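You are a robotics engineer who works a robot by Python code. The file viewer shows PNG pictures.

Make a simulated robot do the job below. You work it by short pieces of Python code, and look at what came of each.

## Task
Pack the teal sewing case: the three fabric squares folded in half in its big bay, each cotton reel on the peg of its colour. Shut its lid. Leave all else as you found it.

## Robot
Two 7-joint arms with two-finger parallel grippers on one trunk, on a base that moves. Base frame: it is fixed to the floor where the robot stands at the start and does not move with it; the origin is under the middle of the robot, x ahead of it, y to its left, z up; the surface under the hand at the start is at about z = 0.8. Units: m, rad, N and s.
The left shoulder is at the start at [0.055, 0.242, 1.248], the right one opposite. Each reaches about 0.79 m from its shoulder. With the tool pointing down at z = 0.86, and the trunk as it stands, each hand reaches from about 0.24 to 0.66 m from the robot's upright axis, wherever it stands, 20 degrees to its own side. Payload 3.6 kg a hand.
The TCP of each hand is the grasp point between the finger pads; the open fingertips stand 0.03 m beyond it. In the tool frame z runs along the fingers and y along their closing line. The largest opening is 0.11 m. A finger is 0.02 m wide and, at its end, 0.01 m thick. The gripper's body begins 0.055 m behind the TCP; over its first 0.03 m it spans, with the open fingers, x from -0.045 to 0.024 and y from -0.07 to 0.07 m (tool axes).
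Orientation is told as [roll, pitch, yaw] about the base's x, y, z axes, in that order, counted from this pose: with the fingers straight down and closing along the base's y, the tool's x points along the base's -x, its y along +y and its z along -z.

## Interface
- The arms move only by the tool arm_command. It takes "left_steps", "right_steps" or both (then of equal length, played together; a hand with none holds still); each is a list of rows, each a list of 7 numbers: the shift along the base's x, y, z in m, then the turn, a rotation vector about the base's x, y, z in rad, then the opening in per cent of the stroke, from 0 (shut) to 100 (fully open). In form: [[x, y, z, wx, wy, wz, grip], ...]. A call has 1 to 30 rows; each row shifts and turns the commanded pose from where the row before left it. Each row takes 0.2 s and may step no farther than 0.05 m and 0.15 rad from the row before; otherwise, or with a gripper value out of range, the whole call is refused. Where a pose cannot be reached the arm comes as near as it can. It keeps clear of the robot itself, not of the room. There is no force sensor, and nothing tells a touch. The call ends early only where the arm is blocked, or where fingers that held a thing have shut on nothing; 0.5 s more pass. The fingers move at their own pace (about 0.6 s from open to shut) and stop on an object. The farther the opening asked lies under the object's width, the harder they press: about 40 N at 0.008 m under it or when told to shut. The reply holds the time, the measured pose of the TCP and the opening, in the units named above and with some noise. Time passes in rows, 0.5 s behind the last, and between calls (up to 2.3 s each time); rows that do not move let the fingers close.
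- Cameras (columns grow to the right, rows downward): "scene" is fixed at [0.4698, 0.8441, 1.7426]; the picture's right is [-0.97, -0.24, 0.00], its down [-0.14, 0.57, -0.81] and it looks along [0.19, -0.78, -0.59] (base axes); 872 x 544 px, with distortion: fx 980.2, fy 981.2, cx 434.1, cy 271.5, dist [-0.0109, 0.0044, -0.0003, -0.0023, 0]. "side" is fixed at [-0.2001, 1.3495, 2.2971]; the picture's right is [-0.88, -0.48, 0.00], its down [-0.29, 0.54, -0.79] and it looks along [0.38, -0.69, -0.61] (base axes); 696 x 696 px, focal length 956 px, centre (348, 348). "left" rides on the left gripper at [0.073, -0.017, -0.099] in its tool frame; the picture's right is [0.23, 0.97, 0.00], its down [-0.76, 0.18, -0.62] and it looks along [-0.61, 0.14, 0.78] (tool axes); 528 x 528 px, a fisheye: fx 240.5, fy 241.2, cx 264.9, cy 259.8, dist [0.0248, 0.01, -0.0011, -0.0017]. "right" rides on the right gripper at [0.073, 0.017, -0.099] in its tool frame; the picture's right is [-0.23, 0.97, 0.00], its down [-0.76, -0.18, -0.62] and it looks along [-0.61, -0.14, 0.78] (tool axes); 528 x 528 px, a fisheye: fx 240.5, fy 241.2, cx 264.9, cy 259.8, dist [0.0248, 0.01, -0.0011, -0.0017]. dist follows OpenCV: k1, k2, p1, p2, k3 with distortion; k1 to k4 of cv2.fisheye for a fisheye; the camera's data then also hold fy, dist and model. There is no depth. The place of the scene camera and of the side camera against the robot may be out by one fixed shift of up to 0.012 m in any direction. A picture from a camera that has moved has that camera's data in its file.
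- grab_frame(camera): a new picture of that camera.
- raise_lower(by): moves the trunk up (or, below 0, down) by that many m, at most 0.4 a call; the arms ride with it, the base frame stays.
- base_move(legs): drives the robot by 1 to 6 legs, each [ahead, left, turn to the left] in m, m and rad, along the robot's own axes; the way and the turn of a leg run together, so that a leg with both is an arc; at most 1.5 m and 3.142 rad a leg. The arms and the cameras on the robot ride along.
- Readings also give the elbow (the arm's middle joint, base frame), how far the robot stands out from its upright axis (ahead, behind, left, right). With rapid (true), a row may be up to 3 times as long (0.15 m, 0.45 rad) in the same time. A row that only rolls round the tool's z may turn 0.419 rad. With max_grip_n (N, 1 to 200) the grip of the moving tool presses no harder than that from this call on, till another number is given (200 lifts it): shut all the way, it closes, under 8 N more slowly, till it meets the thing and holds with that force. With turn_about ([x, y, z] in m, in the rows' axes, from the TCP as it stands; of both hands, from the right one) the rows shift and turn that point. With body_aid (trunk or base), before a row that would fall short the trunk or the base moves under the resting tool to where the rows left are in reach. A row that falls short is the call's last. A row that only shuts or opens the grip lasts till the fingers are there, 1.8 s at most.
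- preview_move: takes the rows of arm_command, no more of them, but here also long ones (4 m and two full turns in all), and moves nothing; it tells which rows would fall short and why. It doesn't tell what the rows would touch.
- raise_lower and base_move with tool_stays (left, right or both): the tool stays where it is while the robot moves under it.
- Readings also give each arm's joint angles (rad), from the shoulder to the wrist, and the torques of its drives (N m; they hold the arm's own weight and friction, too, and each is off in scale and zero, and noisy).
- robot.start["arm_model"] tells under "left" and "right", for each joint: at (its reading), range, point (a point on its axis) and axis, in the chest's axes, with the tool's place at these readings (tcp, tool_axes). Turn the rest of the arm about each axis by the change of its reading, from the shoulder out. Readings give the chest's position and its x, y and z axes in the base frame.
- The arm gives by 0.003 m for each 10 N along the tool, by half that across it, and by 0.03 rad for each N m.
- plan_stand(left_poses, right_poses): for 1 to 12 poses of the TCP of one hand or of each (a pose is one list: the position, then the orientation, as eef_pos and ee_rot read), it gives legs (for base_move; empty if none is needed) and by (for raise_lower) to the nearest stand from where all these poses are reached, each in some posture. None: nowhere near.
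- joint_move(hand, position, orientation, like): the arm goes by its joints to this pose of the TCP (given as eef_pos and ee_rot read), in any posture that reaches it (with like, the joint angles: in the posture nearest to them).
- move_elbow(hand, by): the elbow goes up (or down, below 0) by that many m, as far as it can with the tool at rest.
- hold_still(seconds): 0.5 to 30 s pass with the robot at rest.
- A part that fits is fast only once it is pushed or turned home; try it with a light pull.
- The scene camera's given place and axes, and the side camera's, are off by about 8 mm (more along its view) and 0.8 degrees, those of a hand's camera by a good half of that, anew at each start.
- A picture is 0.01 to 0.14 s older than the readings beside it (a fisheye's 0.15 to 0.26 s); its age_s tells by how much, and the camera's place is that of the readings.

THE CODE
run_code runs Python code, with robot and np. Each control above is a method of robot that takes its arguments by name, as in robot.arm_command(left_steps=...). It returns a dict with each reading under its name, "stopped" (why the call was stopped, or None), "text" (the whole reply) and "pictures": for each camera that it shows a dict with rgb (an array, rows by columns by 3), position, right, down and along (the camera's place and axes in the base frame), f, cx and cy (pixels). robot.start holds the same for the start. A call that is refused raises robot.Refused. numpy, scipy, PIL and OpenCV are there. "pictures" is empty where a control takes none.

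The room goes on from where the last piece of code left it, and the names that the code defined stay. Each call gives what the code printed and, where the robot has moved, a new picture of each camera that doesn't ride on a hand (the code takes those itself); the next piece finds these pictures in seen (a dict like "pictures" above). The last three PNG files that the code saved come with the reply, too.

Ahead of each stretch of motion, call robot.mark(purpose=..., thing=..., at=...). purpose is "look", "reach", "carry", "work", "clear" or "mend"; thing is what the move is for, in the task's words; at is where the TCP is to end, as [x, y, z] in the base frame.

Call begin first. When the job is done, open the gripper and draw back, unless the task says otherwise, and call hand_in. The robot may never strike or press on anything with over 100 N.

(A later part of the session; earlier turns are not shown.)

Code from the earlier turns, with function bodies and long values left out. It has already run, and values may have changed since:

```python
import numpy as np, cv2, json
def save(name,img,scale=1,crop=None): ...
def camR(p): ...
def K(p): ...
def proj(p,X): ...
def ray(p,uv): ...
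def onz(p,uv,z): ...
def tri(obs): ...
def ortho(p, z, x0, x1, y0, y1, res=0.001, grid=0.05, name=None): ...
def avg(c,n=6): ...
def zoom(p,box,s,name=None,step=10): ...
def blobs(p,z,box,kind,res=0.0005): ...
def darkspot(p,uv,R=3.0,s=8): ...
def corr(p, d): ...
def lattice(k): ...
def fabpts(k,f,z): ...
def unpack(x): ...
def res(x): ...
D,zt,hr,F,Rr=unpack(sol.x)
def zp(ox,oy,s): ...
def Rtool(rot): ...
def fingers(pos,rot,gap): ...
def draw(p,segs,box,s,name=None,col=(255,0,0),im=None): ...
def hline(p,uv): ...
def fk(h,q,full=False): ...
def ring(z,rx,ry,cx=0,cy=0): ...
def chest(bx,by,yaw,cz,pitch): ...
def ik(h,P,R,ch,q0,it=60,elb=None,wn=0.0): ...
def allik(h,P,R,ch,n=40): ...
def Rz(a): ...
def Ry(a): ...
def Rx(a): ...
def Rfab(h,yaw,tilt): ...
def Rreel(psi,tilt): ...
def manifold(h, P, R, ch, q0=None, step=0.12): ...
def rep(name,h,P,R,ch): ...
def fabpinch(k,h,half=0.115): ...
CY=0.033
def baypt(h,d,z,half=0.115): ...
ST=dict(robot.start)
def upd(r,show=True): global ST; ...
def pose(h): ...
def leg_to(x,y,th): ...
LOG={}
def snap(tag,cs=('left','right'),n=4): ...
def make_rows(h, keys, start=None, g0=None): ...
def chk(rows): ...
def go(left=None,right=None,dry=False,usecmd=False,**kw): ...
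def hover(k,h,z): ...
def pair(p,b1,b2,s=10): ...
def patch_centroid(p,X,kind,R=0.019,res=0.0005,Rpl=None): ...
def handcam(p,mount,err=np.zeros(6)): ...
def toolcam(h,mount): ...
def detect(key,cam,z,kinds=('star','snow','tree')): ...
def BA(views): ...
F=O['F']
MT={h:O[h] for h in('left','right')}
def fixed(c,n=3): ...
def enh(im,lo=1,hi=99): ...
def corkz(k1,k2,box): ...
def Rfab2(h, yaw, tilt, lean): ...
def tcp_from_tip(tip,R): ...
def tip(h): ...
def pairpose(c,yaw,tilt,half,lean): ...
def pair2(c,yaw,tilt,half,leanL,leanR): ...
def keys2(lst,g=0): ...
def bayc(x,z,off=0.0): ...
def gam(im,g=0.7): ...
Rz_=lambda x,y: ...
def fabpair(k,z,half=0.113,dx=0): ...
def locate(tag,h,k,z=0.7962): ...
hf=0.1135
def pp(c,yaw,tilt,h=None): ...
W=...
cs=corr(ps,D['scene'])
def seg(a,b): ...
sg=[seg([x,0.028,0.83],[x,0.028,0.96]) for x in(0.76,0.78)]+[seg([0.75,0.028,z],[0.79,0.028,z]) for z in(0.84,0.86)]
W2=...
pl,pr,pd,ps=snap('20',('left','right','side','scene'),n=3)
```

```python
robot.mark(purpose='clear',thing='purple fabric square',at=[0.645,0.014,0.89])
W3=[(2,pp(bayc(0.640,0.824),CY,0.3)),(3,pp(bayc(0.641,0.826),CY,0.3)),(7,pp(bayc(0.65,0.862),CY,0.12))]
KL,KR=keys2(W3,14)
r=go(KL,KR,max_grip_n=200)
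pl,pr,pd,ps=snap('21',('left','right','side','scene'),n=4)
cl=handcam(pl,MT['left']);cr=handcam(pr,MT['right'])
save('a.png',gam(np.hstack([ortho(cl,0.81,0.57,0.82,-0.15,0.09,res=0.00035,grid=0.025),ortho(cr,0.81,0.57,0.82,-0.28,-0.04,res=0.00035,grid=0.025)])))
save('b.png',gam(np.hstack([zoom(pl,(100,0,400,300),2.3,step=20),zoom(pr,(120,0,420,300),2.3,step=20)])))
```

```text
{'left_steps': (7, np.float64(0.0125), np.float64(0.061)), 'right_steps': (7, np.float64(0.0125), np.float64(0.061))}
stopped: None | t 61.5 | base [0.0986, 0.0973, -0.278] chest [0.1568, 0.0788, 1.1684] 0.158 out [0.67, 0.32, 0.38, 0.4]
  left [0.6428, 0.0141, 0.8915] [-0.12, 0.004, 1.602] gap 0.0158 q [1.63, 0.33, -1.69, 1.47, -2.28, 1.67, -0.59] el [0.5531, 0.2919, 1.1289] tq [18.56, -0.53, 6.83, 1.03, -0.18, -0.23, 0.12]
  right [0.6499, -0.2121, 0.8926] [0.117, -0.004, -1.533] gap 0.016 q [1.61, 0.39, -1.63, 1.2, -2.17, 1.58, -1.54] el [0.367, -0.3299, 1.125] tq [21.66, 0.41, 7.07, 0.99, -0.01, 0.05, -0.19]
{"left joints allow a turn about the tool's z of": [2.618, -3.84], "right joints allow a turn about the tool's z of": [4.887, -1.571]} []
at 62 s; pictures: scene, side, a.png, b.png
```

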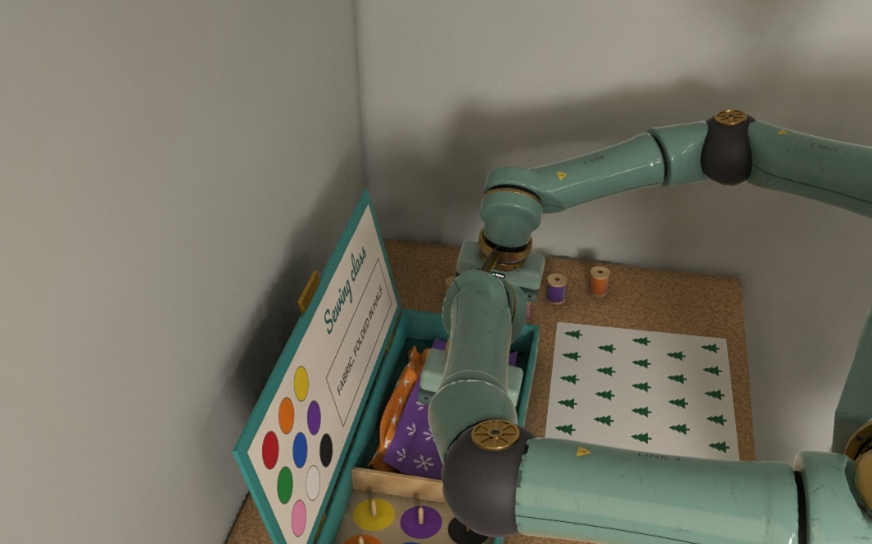

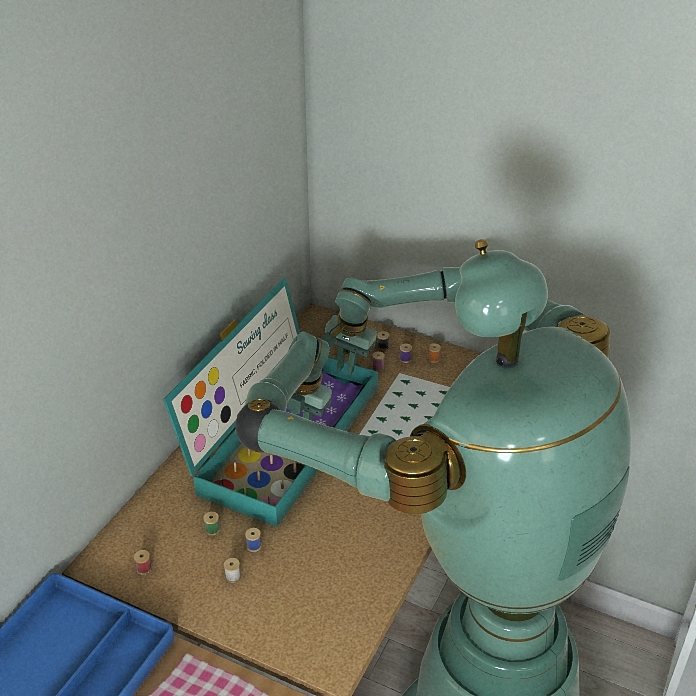

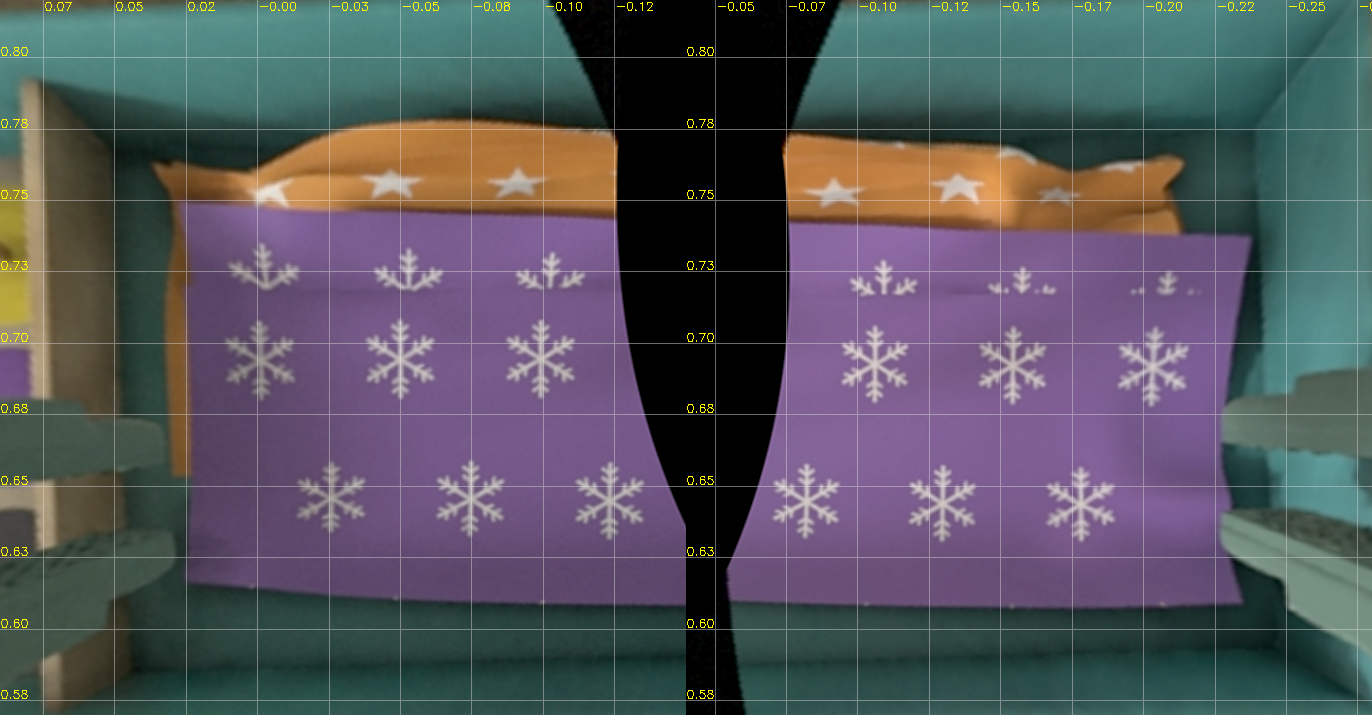

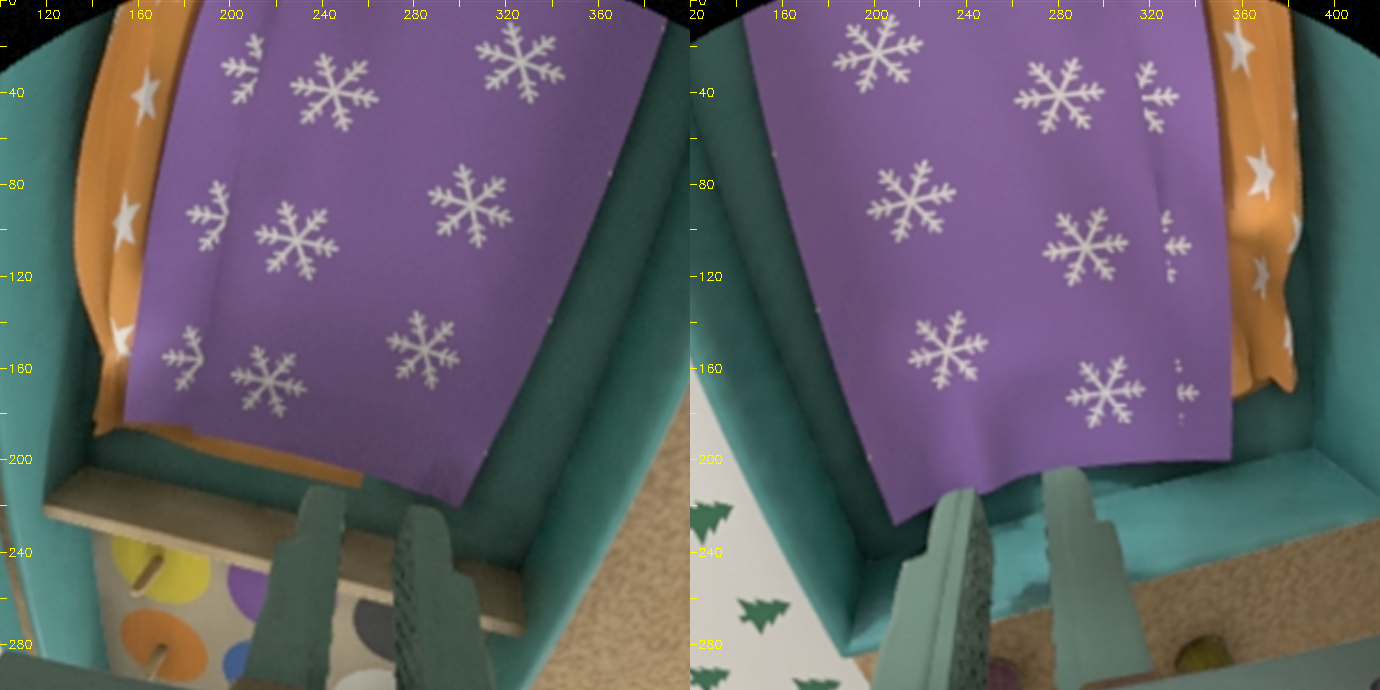

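```python
def chnow(): return np.array(ST['chest position']),np.array(ST['chest axes']).T
ch=chnow()
for z in (0.80,0.84,0.93):
    T=fabpair('tree',z)
    for h in T:
        m=manifold(h,*T[h],ch,np.array(ST[h+'_joint angles']))
        print(z,h,[(round(q[2],1),*el.round(3).tolist()) for q,el in m][::2])
```

```text
0.8 left [(np.float64(-2.3), 0.483, 0.109, 1.205), (np.float64(-2.1), 0.505, 0.134, 1.162), (np.float64(-1.9), 0.512, 0.154, 1.114), (np.float64(-1.7), 0.506, 0.168, 1.066), (np.float64(-1.5), 0.489, 0.176, 1.022)]
0.8 right [(np.float64(-2.5), 0.25, -0.435, 1.209), (np.float64(-2.2), 0.225, -0.449, 1.17), (np.float64(-1.9), 0.207, -0.454, 1.134), (np.float64(-1.6), 0.193, -0.453, 1.1), (np.float64(-1.2), 0.182, -0.447, 1.066), (np.float64(-0.9), 0.173, -0.434, 1.031)]
0.84 left [(np.float64(-2.3), 0.468, 0.106, 1.253), (np.float64(-2.1), 0.497, 0.129, 1.213), (np.float64(-1.9), 0.514, 0.149, 1.165), (np.float64(-1.8), 0.517, 0.163, 1.115), (np.float64(-1.6), 0.508, 0.171, 1.067), (np.float64(-1.4), 0.49, 0.174, 1.026)]
0.84 right [(np.float64(-2.5), 0.234, -0.439, 1.229), (np.float64(-2.2), 0.214, -0.453, 1.188), (np.float64(-1.9), 0.2, -0.458, 1.151), (np.float64(-1.6), 0.189, -0.457, 1.118), (np.float64(-1.2), 0.181, -0.452, 1.084), (np.float64(-0.9), 0.176, -0.442, 1.049)]
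0.93 left [(np.float64(-2.2), 0.436, 0.121, 1.329), (np.float64(-2.1), 0.474, 0.139, 1.295), (np.float64(-1.9), 0.504, 0.154, 1.25), (np.float64(-1.7), 0.52, 0.164, 1.198), (np.float64(-1.6), 0.523, 0.167, 1.147), (np.float64(-1.4), 0.516, 0.165, 1.103)]
0.93 right [(np.float64(-2.5), 0.202, -0.44, 1.267), (np.float64(-2.2), 0.192, -0.454, 1.225), (np.float64(-1.9), 0.187, -0.461, 1.188), (np.float64(-1.5), 0.185, -0.462, 1.155), (np.float64(-1.2), 0.185, -0.459, 1.122), (np.float64(-0.9), 0.187, -0.452, 1.089), (np.float64(-0.7), 0.192, -0.441, 1.058)]
at 62 s; pictures: none, as the robot has not moved
```

```python
def fabpair(k,z,half=0.113,dx=0.0114):
    f=F[k];return pairpose([f[0]+dx*np.cos(f[2]),f[1]+dx*np.sin(f[2]),z],f[2],0,half,0.0)
W=[(3,pp([0.625,-0.105,0.888],0.035,0.08,0.113)),(8,pp([0.51,-0.175,0.885],0.06,0.02,0.113)),(13,fabpair('tree',0.835))]
KL,KR=keys2(W,56)
KL[0]=KL[0][:3]+(25,);KR[0]=KR[0][:3]+(25,)
robot.mark(purpose='reach',thing='white fabric square',at=fabpair('tree',0.80)['left'][0].tolist())
r=go(KL,KR)
pl,pr=snap('22',n=3)
E22={h:locate('22',h,'tree') for h in('left','right')}
save('a.png',np.hstack([zoom(pl,(60,0,480,400),1.7,step=20),zoom(pr,(60,0,480,400),1.7,step=20)]))
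```

```text
{'left_steps': (13, np.float64(0.0326), np.float64(0.015)), 'right_steps': (13, np.float64(0.0314), np.float64(0.015))}
stopped: None | t 64.6 | base [0.0986, 0.0973, -0.278] chest [0.1564, 0.0791, 1.1692] 0.158 out [0.52, 0.32, 0.3, 0.57]
  left [0.4388, -0.106, 0.8651] [0.004, -0.003, 1.642] gap 0.0617 q [1.5, -0.08, -1.68, 1.55, -2.36, 1.78, -0.12] el [0.5149, 0.1708, 1.09] tq [14.24, -2.39, 6.84, 1.51, -0.13, -0.22, 0.06]
  right [0.4552, -0.3314, 0.8645] [0.007, -0.003, -1.503] gap 0.0619 q [1.55, 1.06, -1.7, 1.88, -2.22, 1.57, -1.54] el [0.2031, -0.4549, 1.13] tq [14.85, 1.68, 7.85, 1.75, 0.01, 0.11, -0.15]
{"left joints allow a turn about the tool's z of": [2.967, -3.316], "right joints allow a turn about the tool's z of": [4.887, -1.571]} []
left 14 [ 0.0028 -0.0041 -0.0014  0.0101 -0.0048 -0.0022] 1.0
right 12 [ 0.0038  0.0013  0.0005  0.0081 -0.0051  0.0004] 0.9
at 65 s; pictures: scene, side, a.png
```

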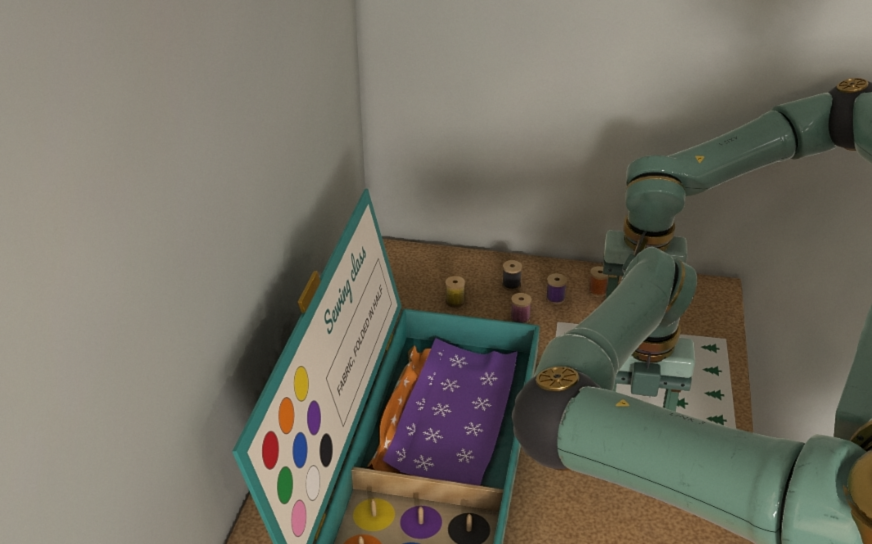

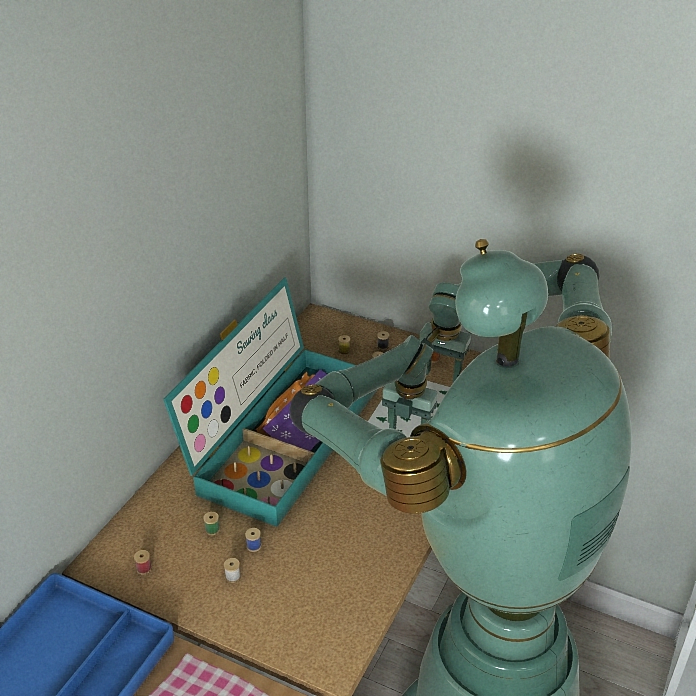

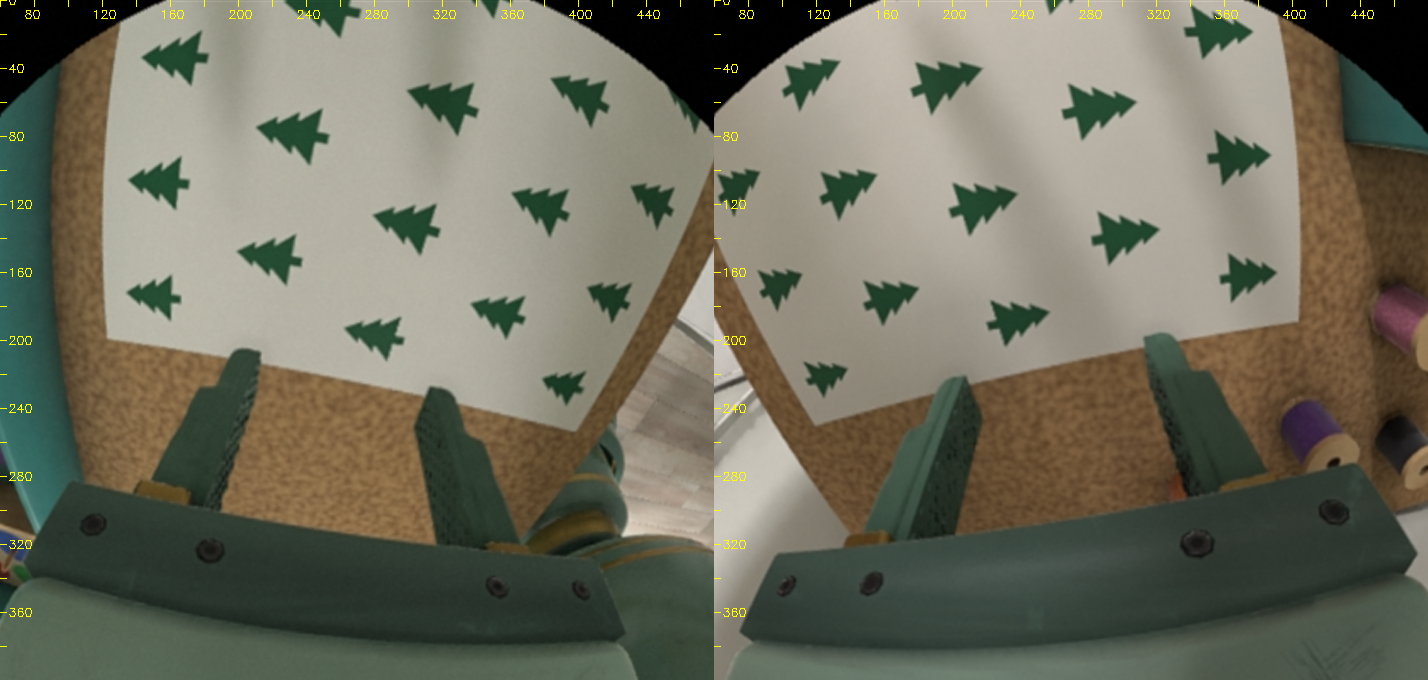

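```python
cl=handcam(pl,MT['left'],E22['left']);cr=handcam(pr,MT['right'],E22['right'])
cn=[onz(cl,(122,199),0.7962),onz(cl,(398.5,253),0.7962),onz(cr,(119.5,250),0.7962),onz(cr,(403,189),0.7962)]
print(np.array(cn),np.mean(cn,0),F['tree'])
F['tree'][:2]=np.mean(cn,0)[:2]
T=fabpair('tree',0.8012-0.002,dx=0.012)
K_={h:[(4,T[h][0]-E22[h][:3],T[h][1],56),(5,T[h][0]-E22[h][:3],T[h][1],56),(8,T[h][0]-E22[h][:3],T[h][1],26)] for h in T}
robot.mark(purpose='work',thing='white fabric square',at=T['left'][0].tolist())
r=go(K_['left'],K_['right'])
pl,pr=snap('23',n=3)
save('b.png',np.hstack([zoom(pl,(170,60,360,290),3.6),zoom(pr,(170,60,360,290),3.6)]))
```

```text
[[ 0.5553 -0.0846  0.7962]
 [ 0.3039 -0.1036  0.7962]
 [ 0.3214 -0.3533  0.7962]
 [ 0.5717 -0.3361  0.7962]] [ 0.4381 -0.2194  0.7962] [ 0.4359 -0.2194  0.0703  0.2516]
{'left_steps': (8, np.float64(0.0117), np.float64(0.002)), 'right_steps': (8, np.float64(0.012), np.float64(0.003))}
stopped: None | t 67.3 | base [0.0985, 0.0973, -0.278] chest [0.1557, 0.0796, 1.1692] 0.157 out [0.52, 0.32, 0.3, 0.56]
  left [0.4385, -0.1018, 0.8329] [0.002, 0.005, 1.64] gap 0.0267 q [1.44, -0.07, -1.72, 1.53, -2.39, 1.72, -0.1] el [0.511, 0.1751, 1.071] tq [12.96, -0.81, 4.72, 0.77, -0.65, -0.21, 0.1]
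  right [0.4542, -0.3327, 0.8309] [-0.004, 0.002, -1.497] gap 0.0281 q [1.48, 1.03, -1.71, 1.82, -2.22, 1.5, -1.53] el [0.208, -0.451, 1.115] tq [13.04, 1.54, 5.18, 1.53, -0.23, -0.04, -0.08]
{"left joints allow a turn about the tool's z of": [3.142, -3.316], "right joints allow a turn about the tool's z of": [4.887, -1.571]} []
at 67 s; pictures: scene, side, b.png
```

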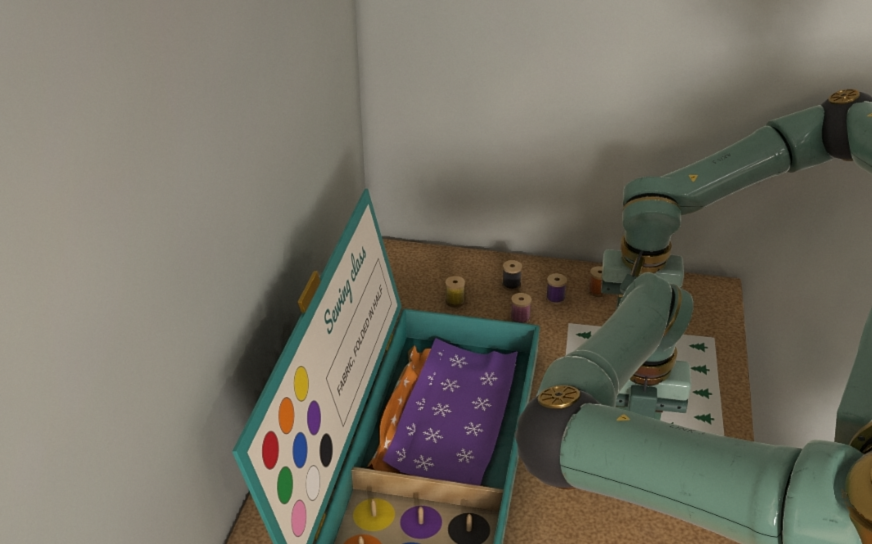

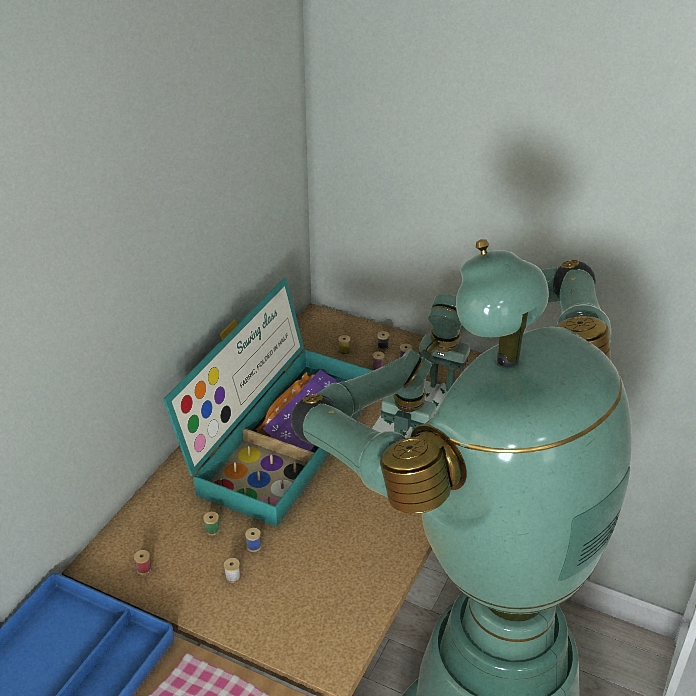

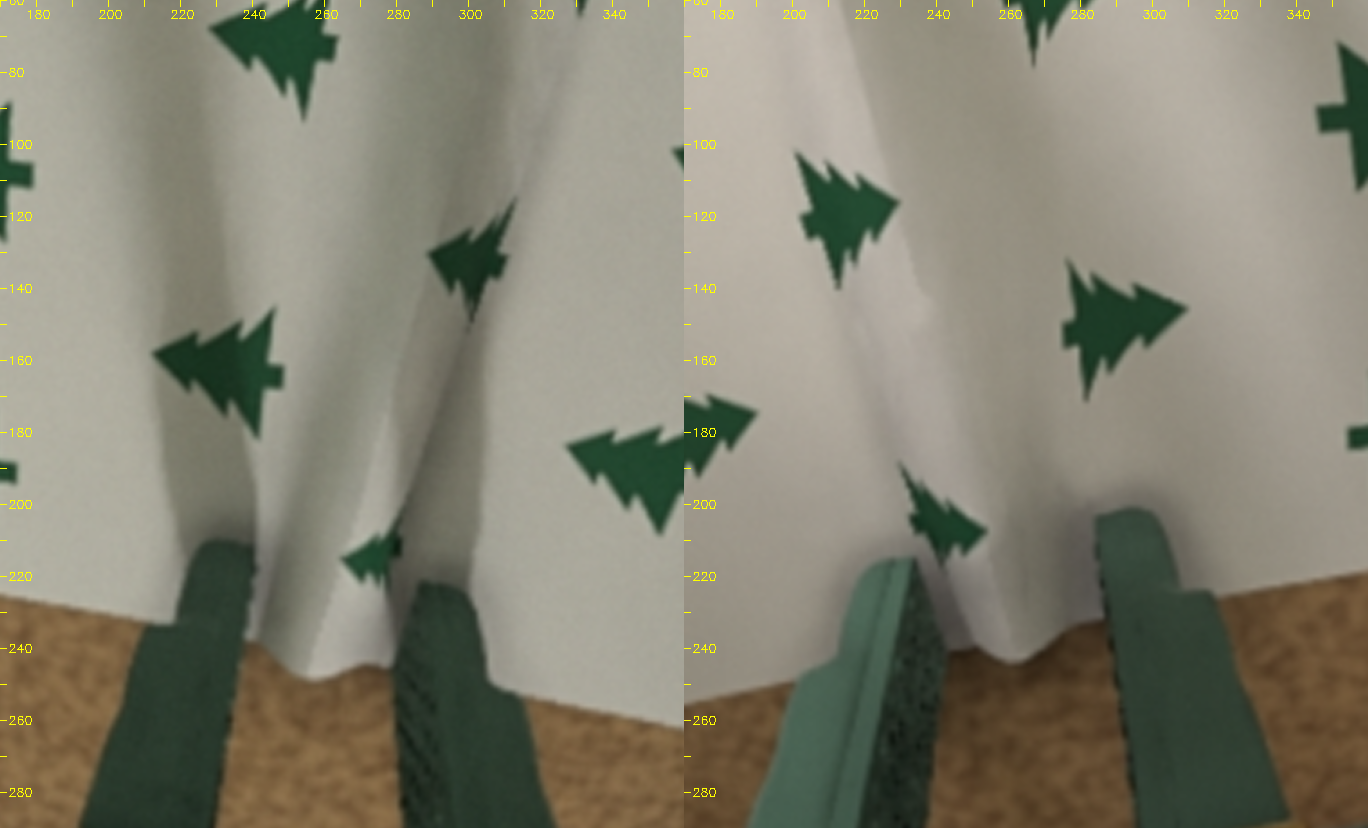

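```python
rows=[[0,0,0.0032,0,0,0,26],[0,0,0,0,0,0,0]]
r=upd(robot.arm_command(left_steps=rows,right_steps=rows,max_grip_n=10));GR={'left':0,'right':0}
if max(r['left_finger_gap'],r['right_finger_gap'])>0.008: r=upd(robot.hold_still(seconds=0.8))
pl,pr=snap('24',n=2)
save('b.png',np.hstack([zoom(pl,(170,60,360,290),3.6),zoom(pr,(170,60,360,290),3.6)]))
```

```text
stopped: None | t 69.2 | base [0.0986, 0.0973, -0.278] chest [0.1562, 0.079, 1.169] 0.158 out [0.52, 0.32, 0.3, 0.56]
  left [0.4397, -0.1019, 0.8338] [-0.002, 0.001, 1.641] gap 0.0019 q [1.44, -0.07, -1.72, 1.53, -2.39, 1.72, -0.1] el [0.5109, 0.175, 1.072] tq [14.21, -1.84, 6.7, 1.71, -0.13, -0.11, 0.03]
  right [0.4546, -0.3328, 0.8316] [-0.007, 0.004, -1.498] gap 0.0017 q [1.48, 1.03, -1.71, 1.82, -2.22, 1.5, -1.54] el [0.2079, -0.4511, 1.116] tq [15.12, 1.96, 7.59, 2.23, -0.04, 0.1, -0.21]
at 69 s; pictures: scene, side, b.png
```

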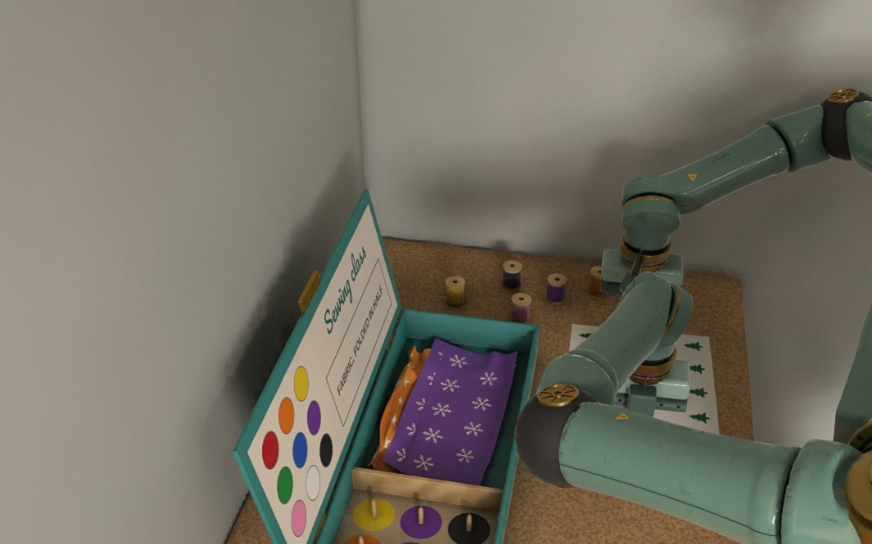

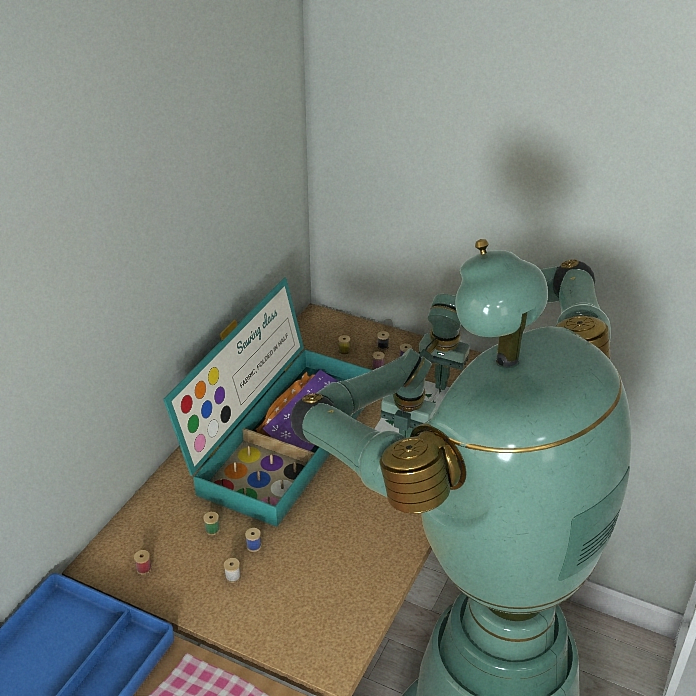

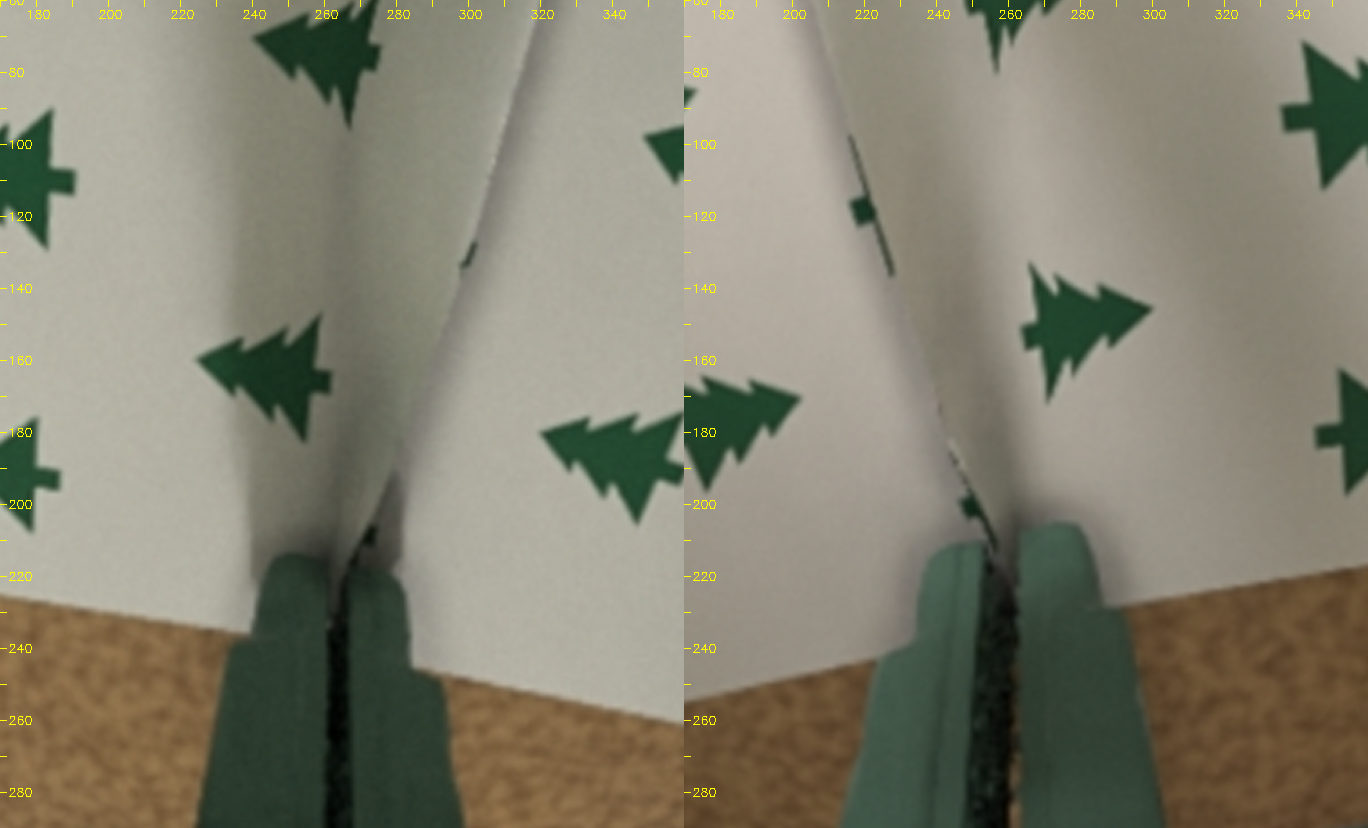

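```python
W=[(4,pp([0.450,-0.214,0.86],0.07,0.0)),(8,pp([0.478,-0.185,0.95],0.06,0.06)),(12,pp([0.555,-0.13,1.0],0.045,0.22)),(16,pp(bayc(0.665,1.003,0.003),CY,0.38)),(21,pp(bayc(0.752,0.972,0.003),CY,0.48))]
robot.mark(purpose='carry',thing='white fabric square',at=[0.63,0.016,0.86])
r=go(*keys2(W))
pl,pr,pd,ps=snap('25',('left','right','side','scene'),n=3)
save('a.png',gam(np.hstack([zoom(pl,(60,0,480,400),1.7,step=20),zoom(pr,(60,0,480,400),1.7,step=20)])))
cs=corr(ps,D['scene'])
save('c.png',gam(np.hstack([zoom(ps,(340,350,410,470),9),draw(cs,sg,(340,350,410,470),9)])))
```

```text
{'left_steps': (21, np.float64(0.0308), np.float64(0.046)), 'right_steps': (21, np.float64(0.03), np.float64(0.046))}
stopped: None | t 74.8 | base [0.0986, 0.0973, -0.278] chest [0.1566, 0.079, 1.1686] 0.158 out [0.73, 0.32, 0.38, 0.38]
  left [0.7339, 0.0212, 0.9999] [-0.478, -0.004, 1.606] gap 0.0019 q [1.85, 0.33, -1.74, 1.41, -2.42, 1.66, -0.62] el [0.5538, 0.2912, 1.197] tq [19.03, 0.73, 6.9, -0.43, -0.42, -0.28, 0.08]
  right [0.7417, -0.2066, 0.9981] [0.484, 0.002, -1.539] gap 0.0019 q [1.69, 0.32, -1.47, 1.06, -2.26, 1.4, -1.51] el [0.3821, -0.3101, 1.1539] tq [23.01, 1.22, 6.91, 1.57, -0.18, -0.25, -0.14]
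{"left joints allow a turn about the tool's z of": [2.618, -3.84], "right joints allow a turn about the tool's z of": [4.712, -1.571]} []
at 75 s; pictures: scene, side, a.png, c.png
```

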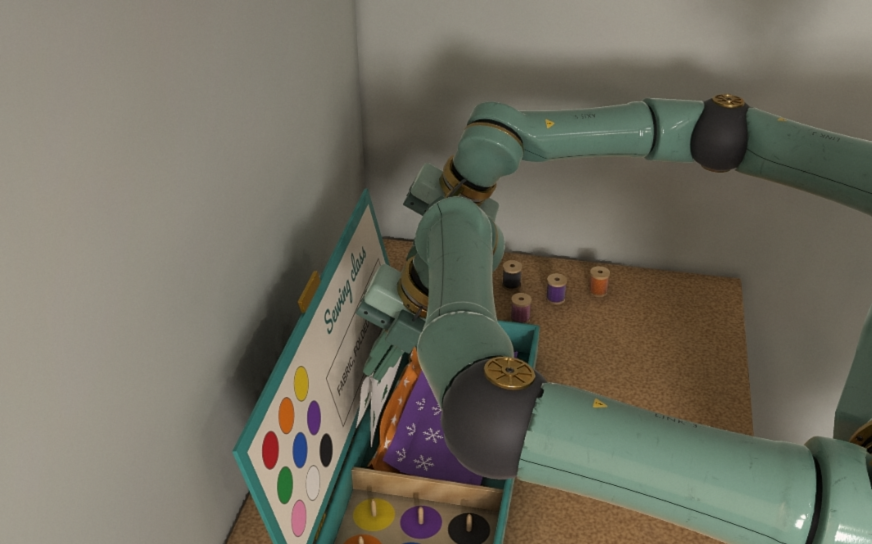

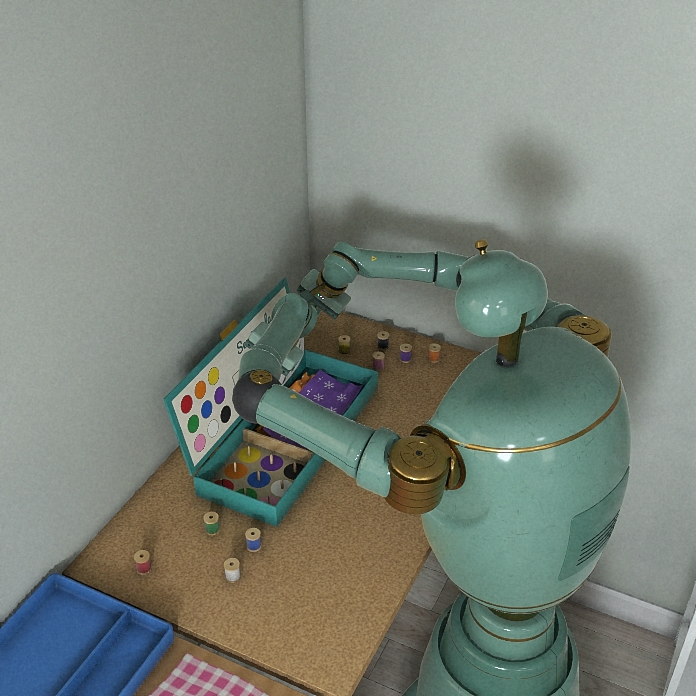

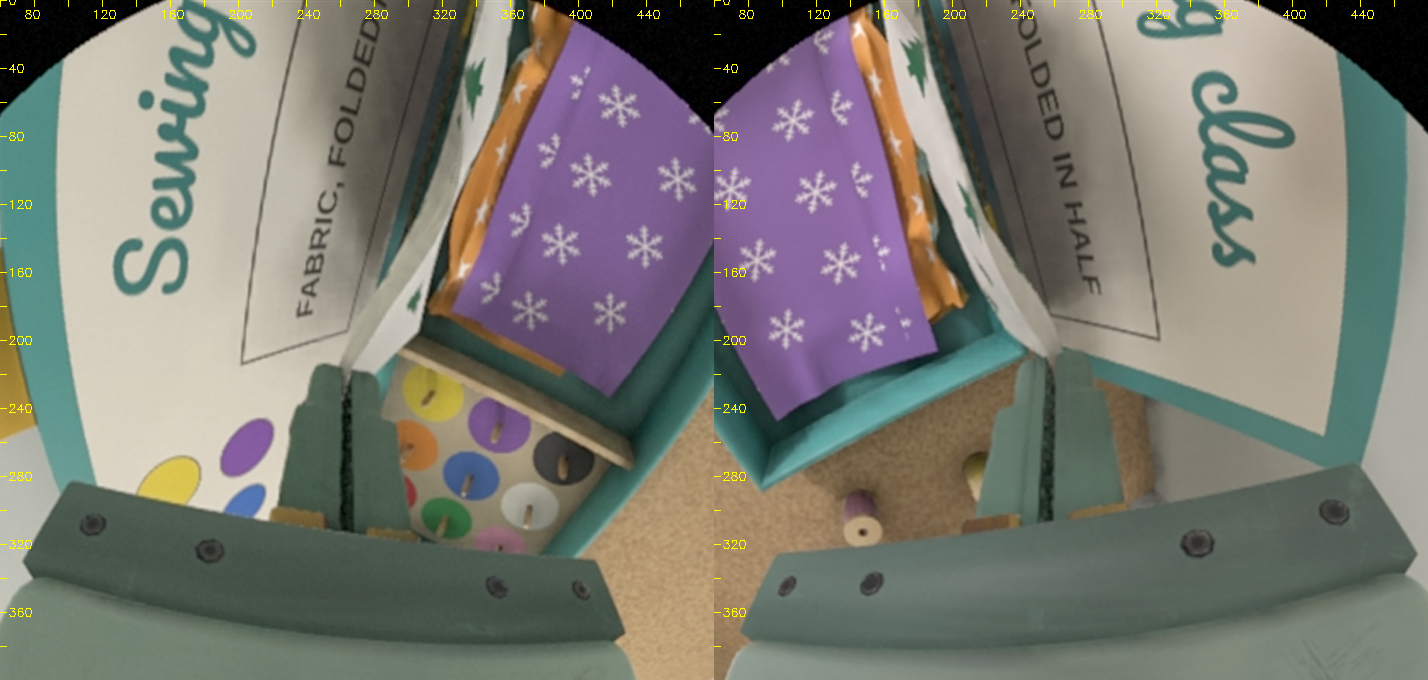

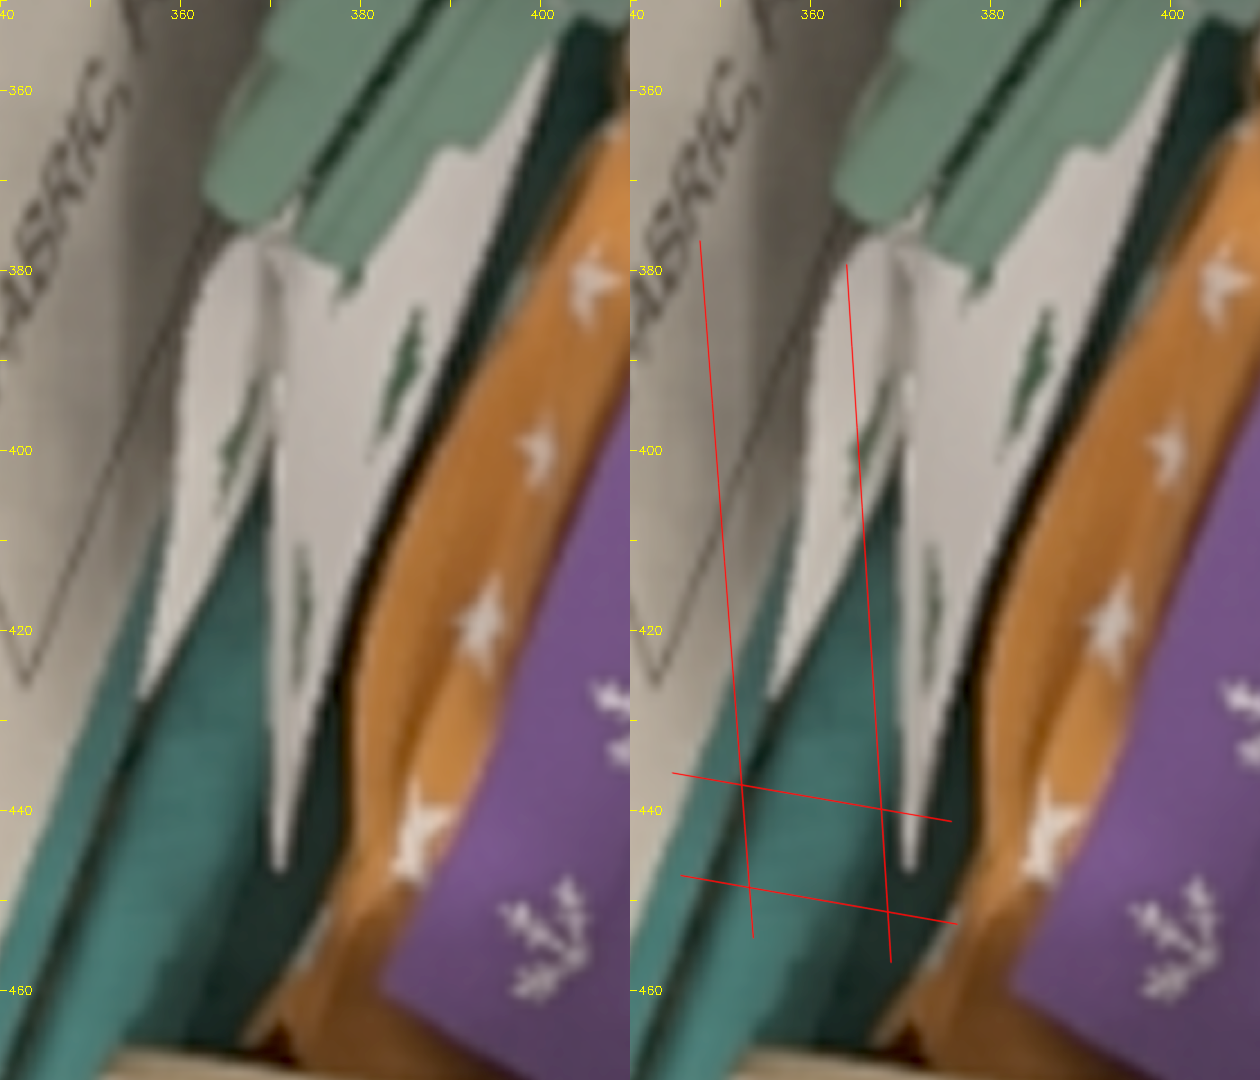

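```python
W2=[(3,pp(bayc(0.746,0.949,0.003),CY,0.48)),(6,pp(bayc(0.708,0.932,0.003),CY,0.46)),(9,pp(bayc(0.667,0.898,0.003),CY,0.4)),(14,pp(bayc(0.638,0.832,0.003),CY,0.3))]
r=go(*keys2(W2))
pl,pr,pd,ps=snap('26',('left','right','side','scene'),n=3)
save('a.png',gam(np.hstack([zoom(pl,(60,0,480,400),1.7,step=20),zoom(pr,(60,0,480,400),1.7,step=20)]),0.9))
save('c.png',gam(zoom(ps,(350,310,550,500),5)))
```

```text
{'left_steps': (14, np.float64(0.0186), np.float64(0.024)), 'right_steps': (14, np.float64(0.0186), np.float64(0.024))}
stopped: None | t 78.4 | base [0.0986, 0.0973, -0.278] chest [0.1564, 0.079, 1.1691] 0.158 out [0.64, 0.32, 0.38, 0.44]
  left [0.6258, 0.017, 0.8599] [-0.3, 0.007, 1.602] gap 0.0019 q [1.59, 0.34, -1.77, 1.63, -2.52, 1.62, -0.34] el [0.5509, 0.2961, 1.115] tq [16.69, -0.68, 6.74, 0.95, -0.37, -0.22, 0.09]
  right [0.6331, -0.2096, 0.8612] [0.295, -0.003, -1.534] gap 0.0019 q [1.48, 0.53, -1.57, 1.45, -2.37, 1.4, -1.3] el [0.3351, -0.3611, 1.0929] tq [20.42, 1.09, 7.66, 2.08, -0.08, -0.05, -0.19]
{"left joints allow a turn about the tool's z of": [2.967, -3.491], "right joints allow a turn about the tool's z of": [4.538, -1.92]} []
at 78 s; pictures: scene, side, a.png, c.png
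```

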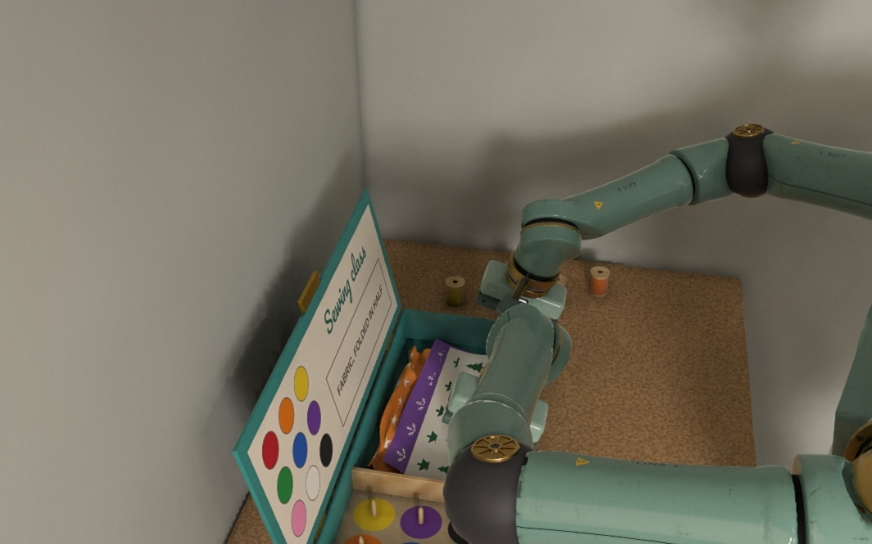

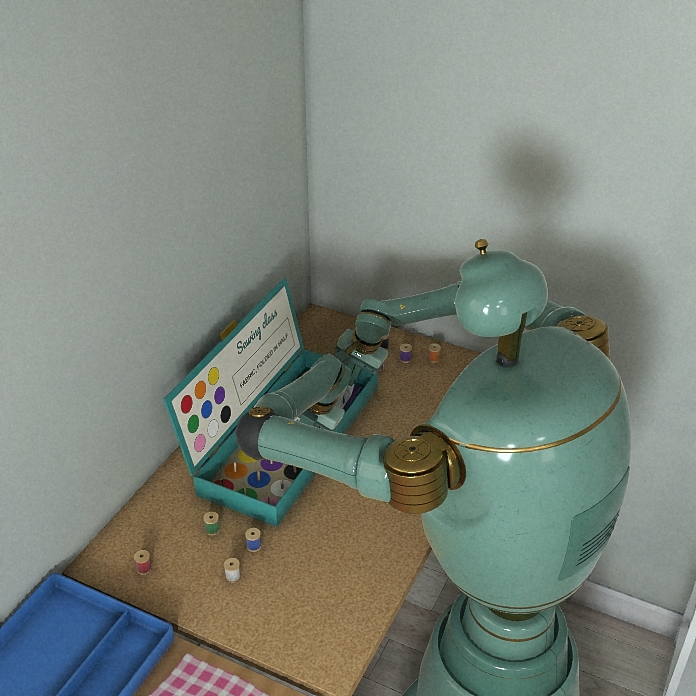

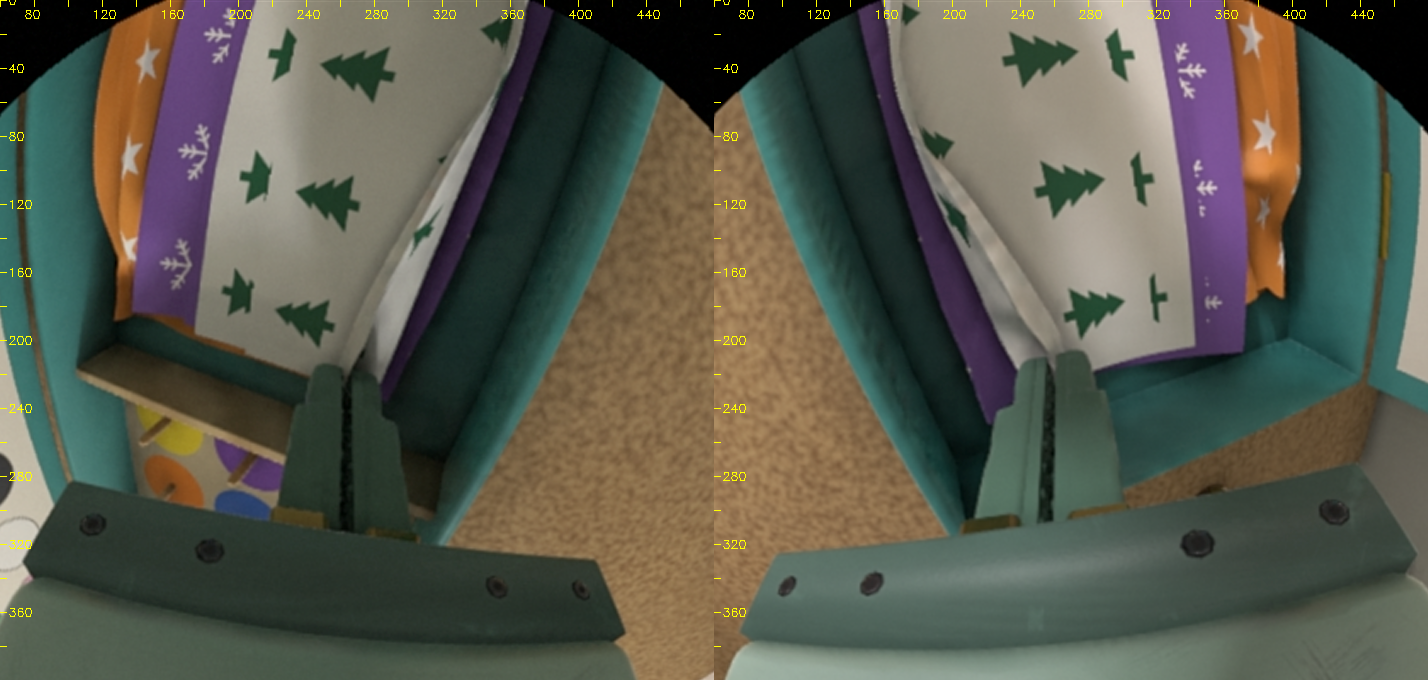

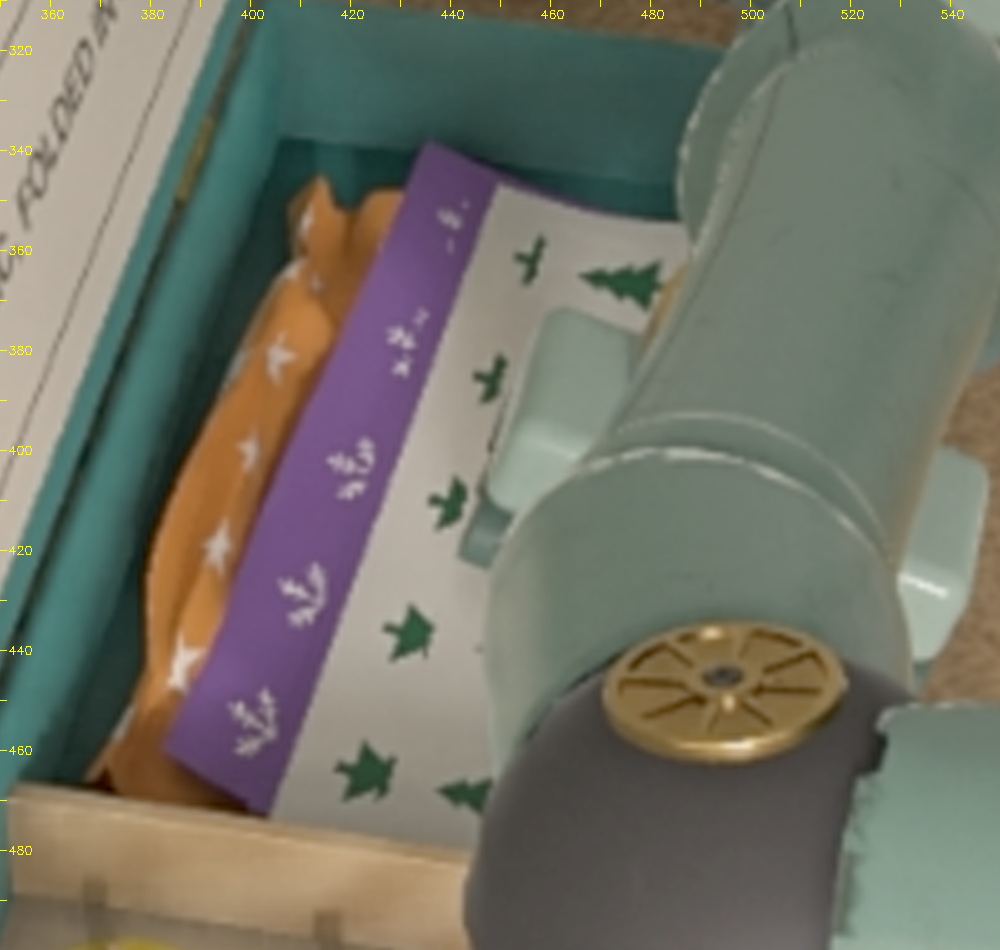

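```python
def zsweep(ca,cb,x,y,zs=np.arange(0.80,0.85,0.001),r=0.014):
    out=[]
    for z in zs:
        a,b=[cv2.GaussianBlur(ortho(c,z,x-r,x+r,y-r,y+r,res=0.0007,grid=0).astype(np.float32).mean(2),(0,0),1.5) for c in (ca,cb)]
        a-=a.mean();b-=b.mean();out.append((a*b).sum()/np.sqrt((a*a).sum()*(b*b).sum()+1e-9))
    i=int(np.argmax(out));return round(float(zs[i]),3),round(float(out[i]),2)
ca=handcam(LOG['25','left'],MT['left']);cb=handcam(LOG['25','right'],MT['right'])
for x,y in[(0.722,-0.052),(0.722,-0.102),(0.72,-0.152),(0.692,-0.052),(0.692,-0.102),(0.692,-0.152),(0.643,-0.077),(0.643,-0.127),(0.752,-0.09),(0.753,-0.135)]:
    print(x,y,zsweep(ca,cb,x,y))
cl=handcam(pl,MT['left']);cr=handcam(pr,MT['right'])
save('a.png',gam(np.hstack([ortho(cl,0.815,0.57,0.82,-0.15,0.09,res=0.00035,grid=0.025),ortho(cr,0.815,0.57,0.82,-0.28,-0.04,res=0.00035,grid=0.025)]),0.9))
```

```text
0.722 -0.052 (0.8, 0.52)
0.722 -0.102 (0.8, 0.45)
0.72 -0.152 (0.8, 0.75)
0.692 -0.052 (0.8, 0.21)
0.692 -0.102 (0.8, 0.24)
0.692 -0.152 (0.8, 0.49)
0.643 -0.077 (0.817, 0.38)
0.643 -0.127 (0.821, 0.39)
0.752 -0.09 (0.849, 0.85)
0.753 -0.135 (0.8, 0.89)
at 78 s; pictures: a.png
```

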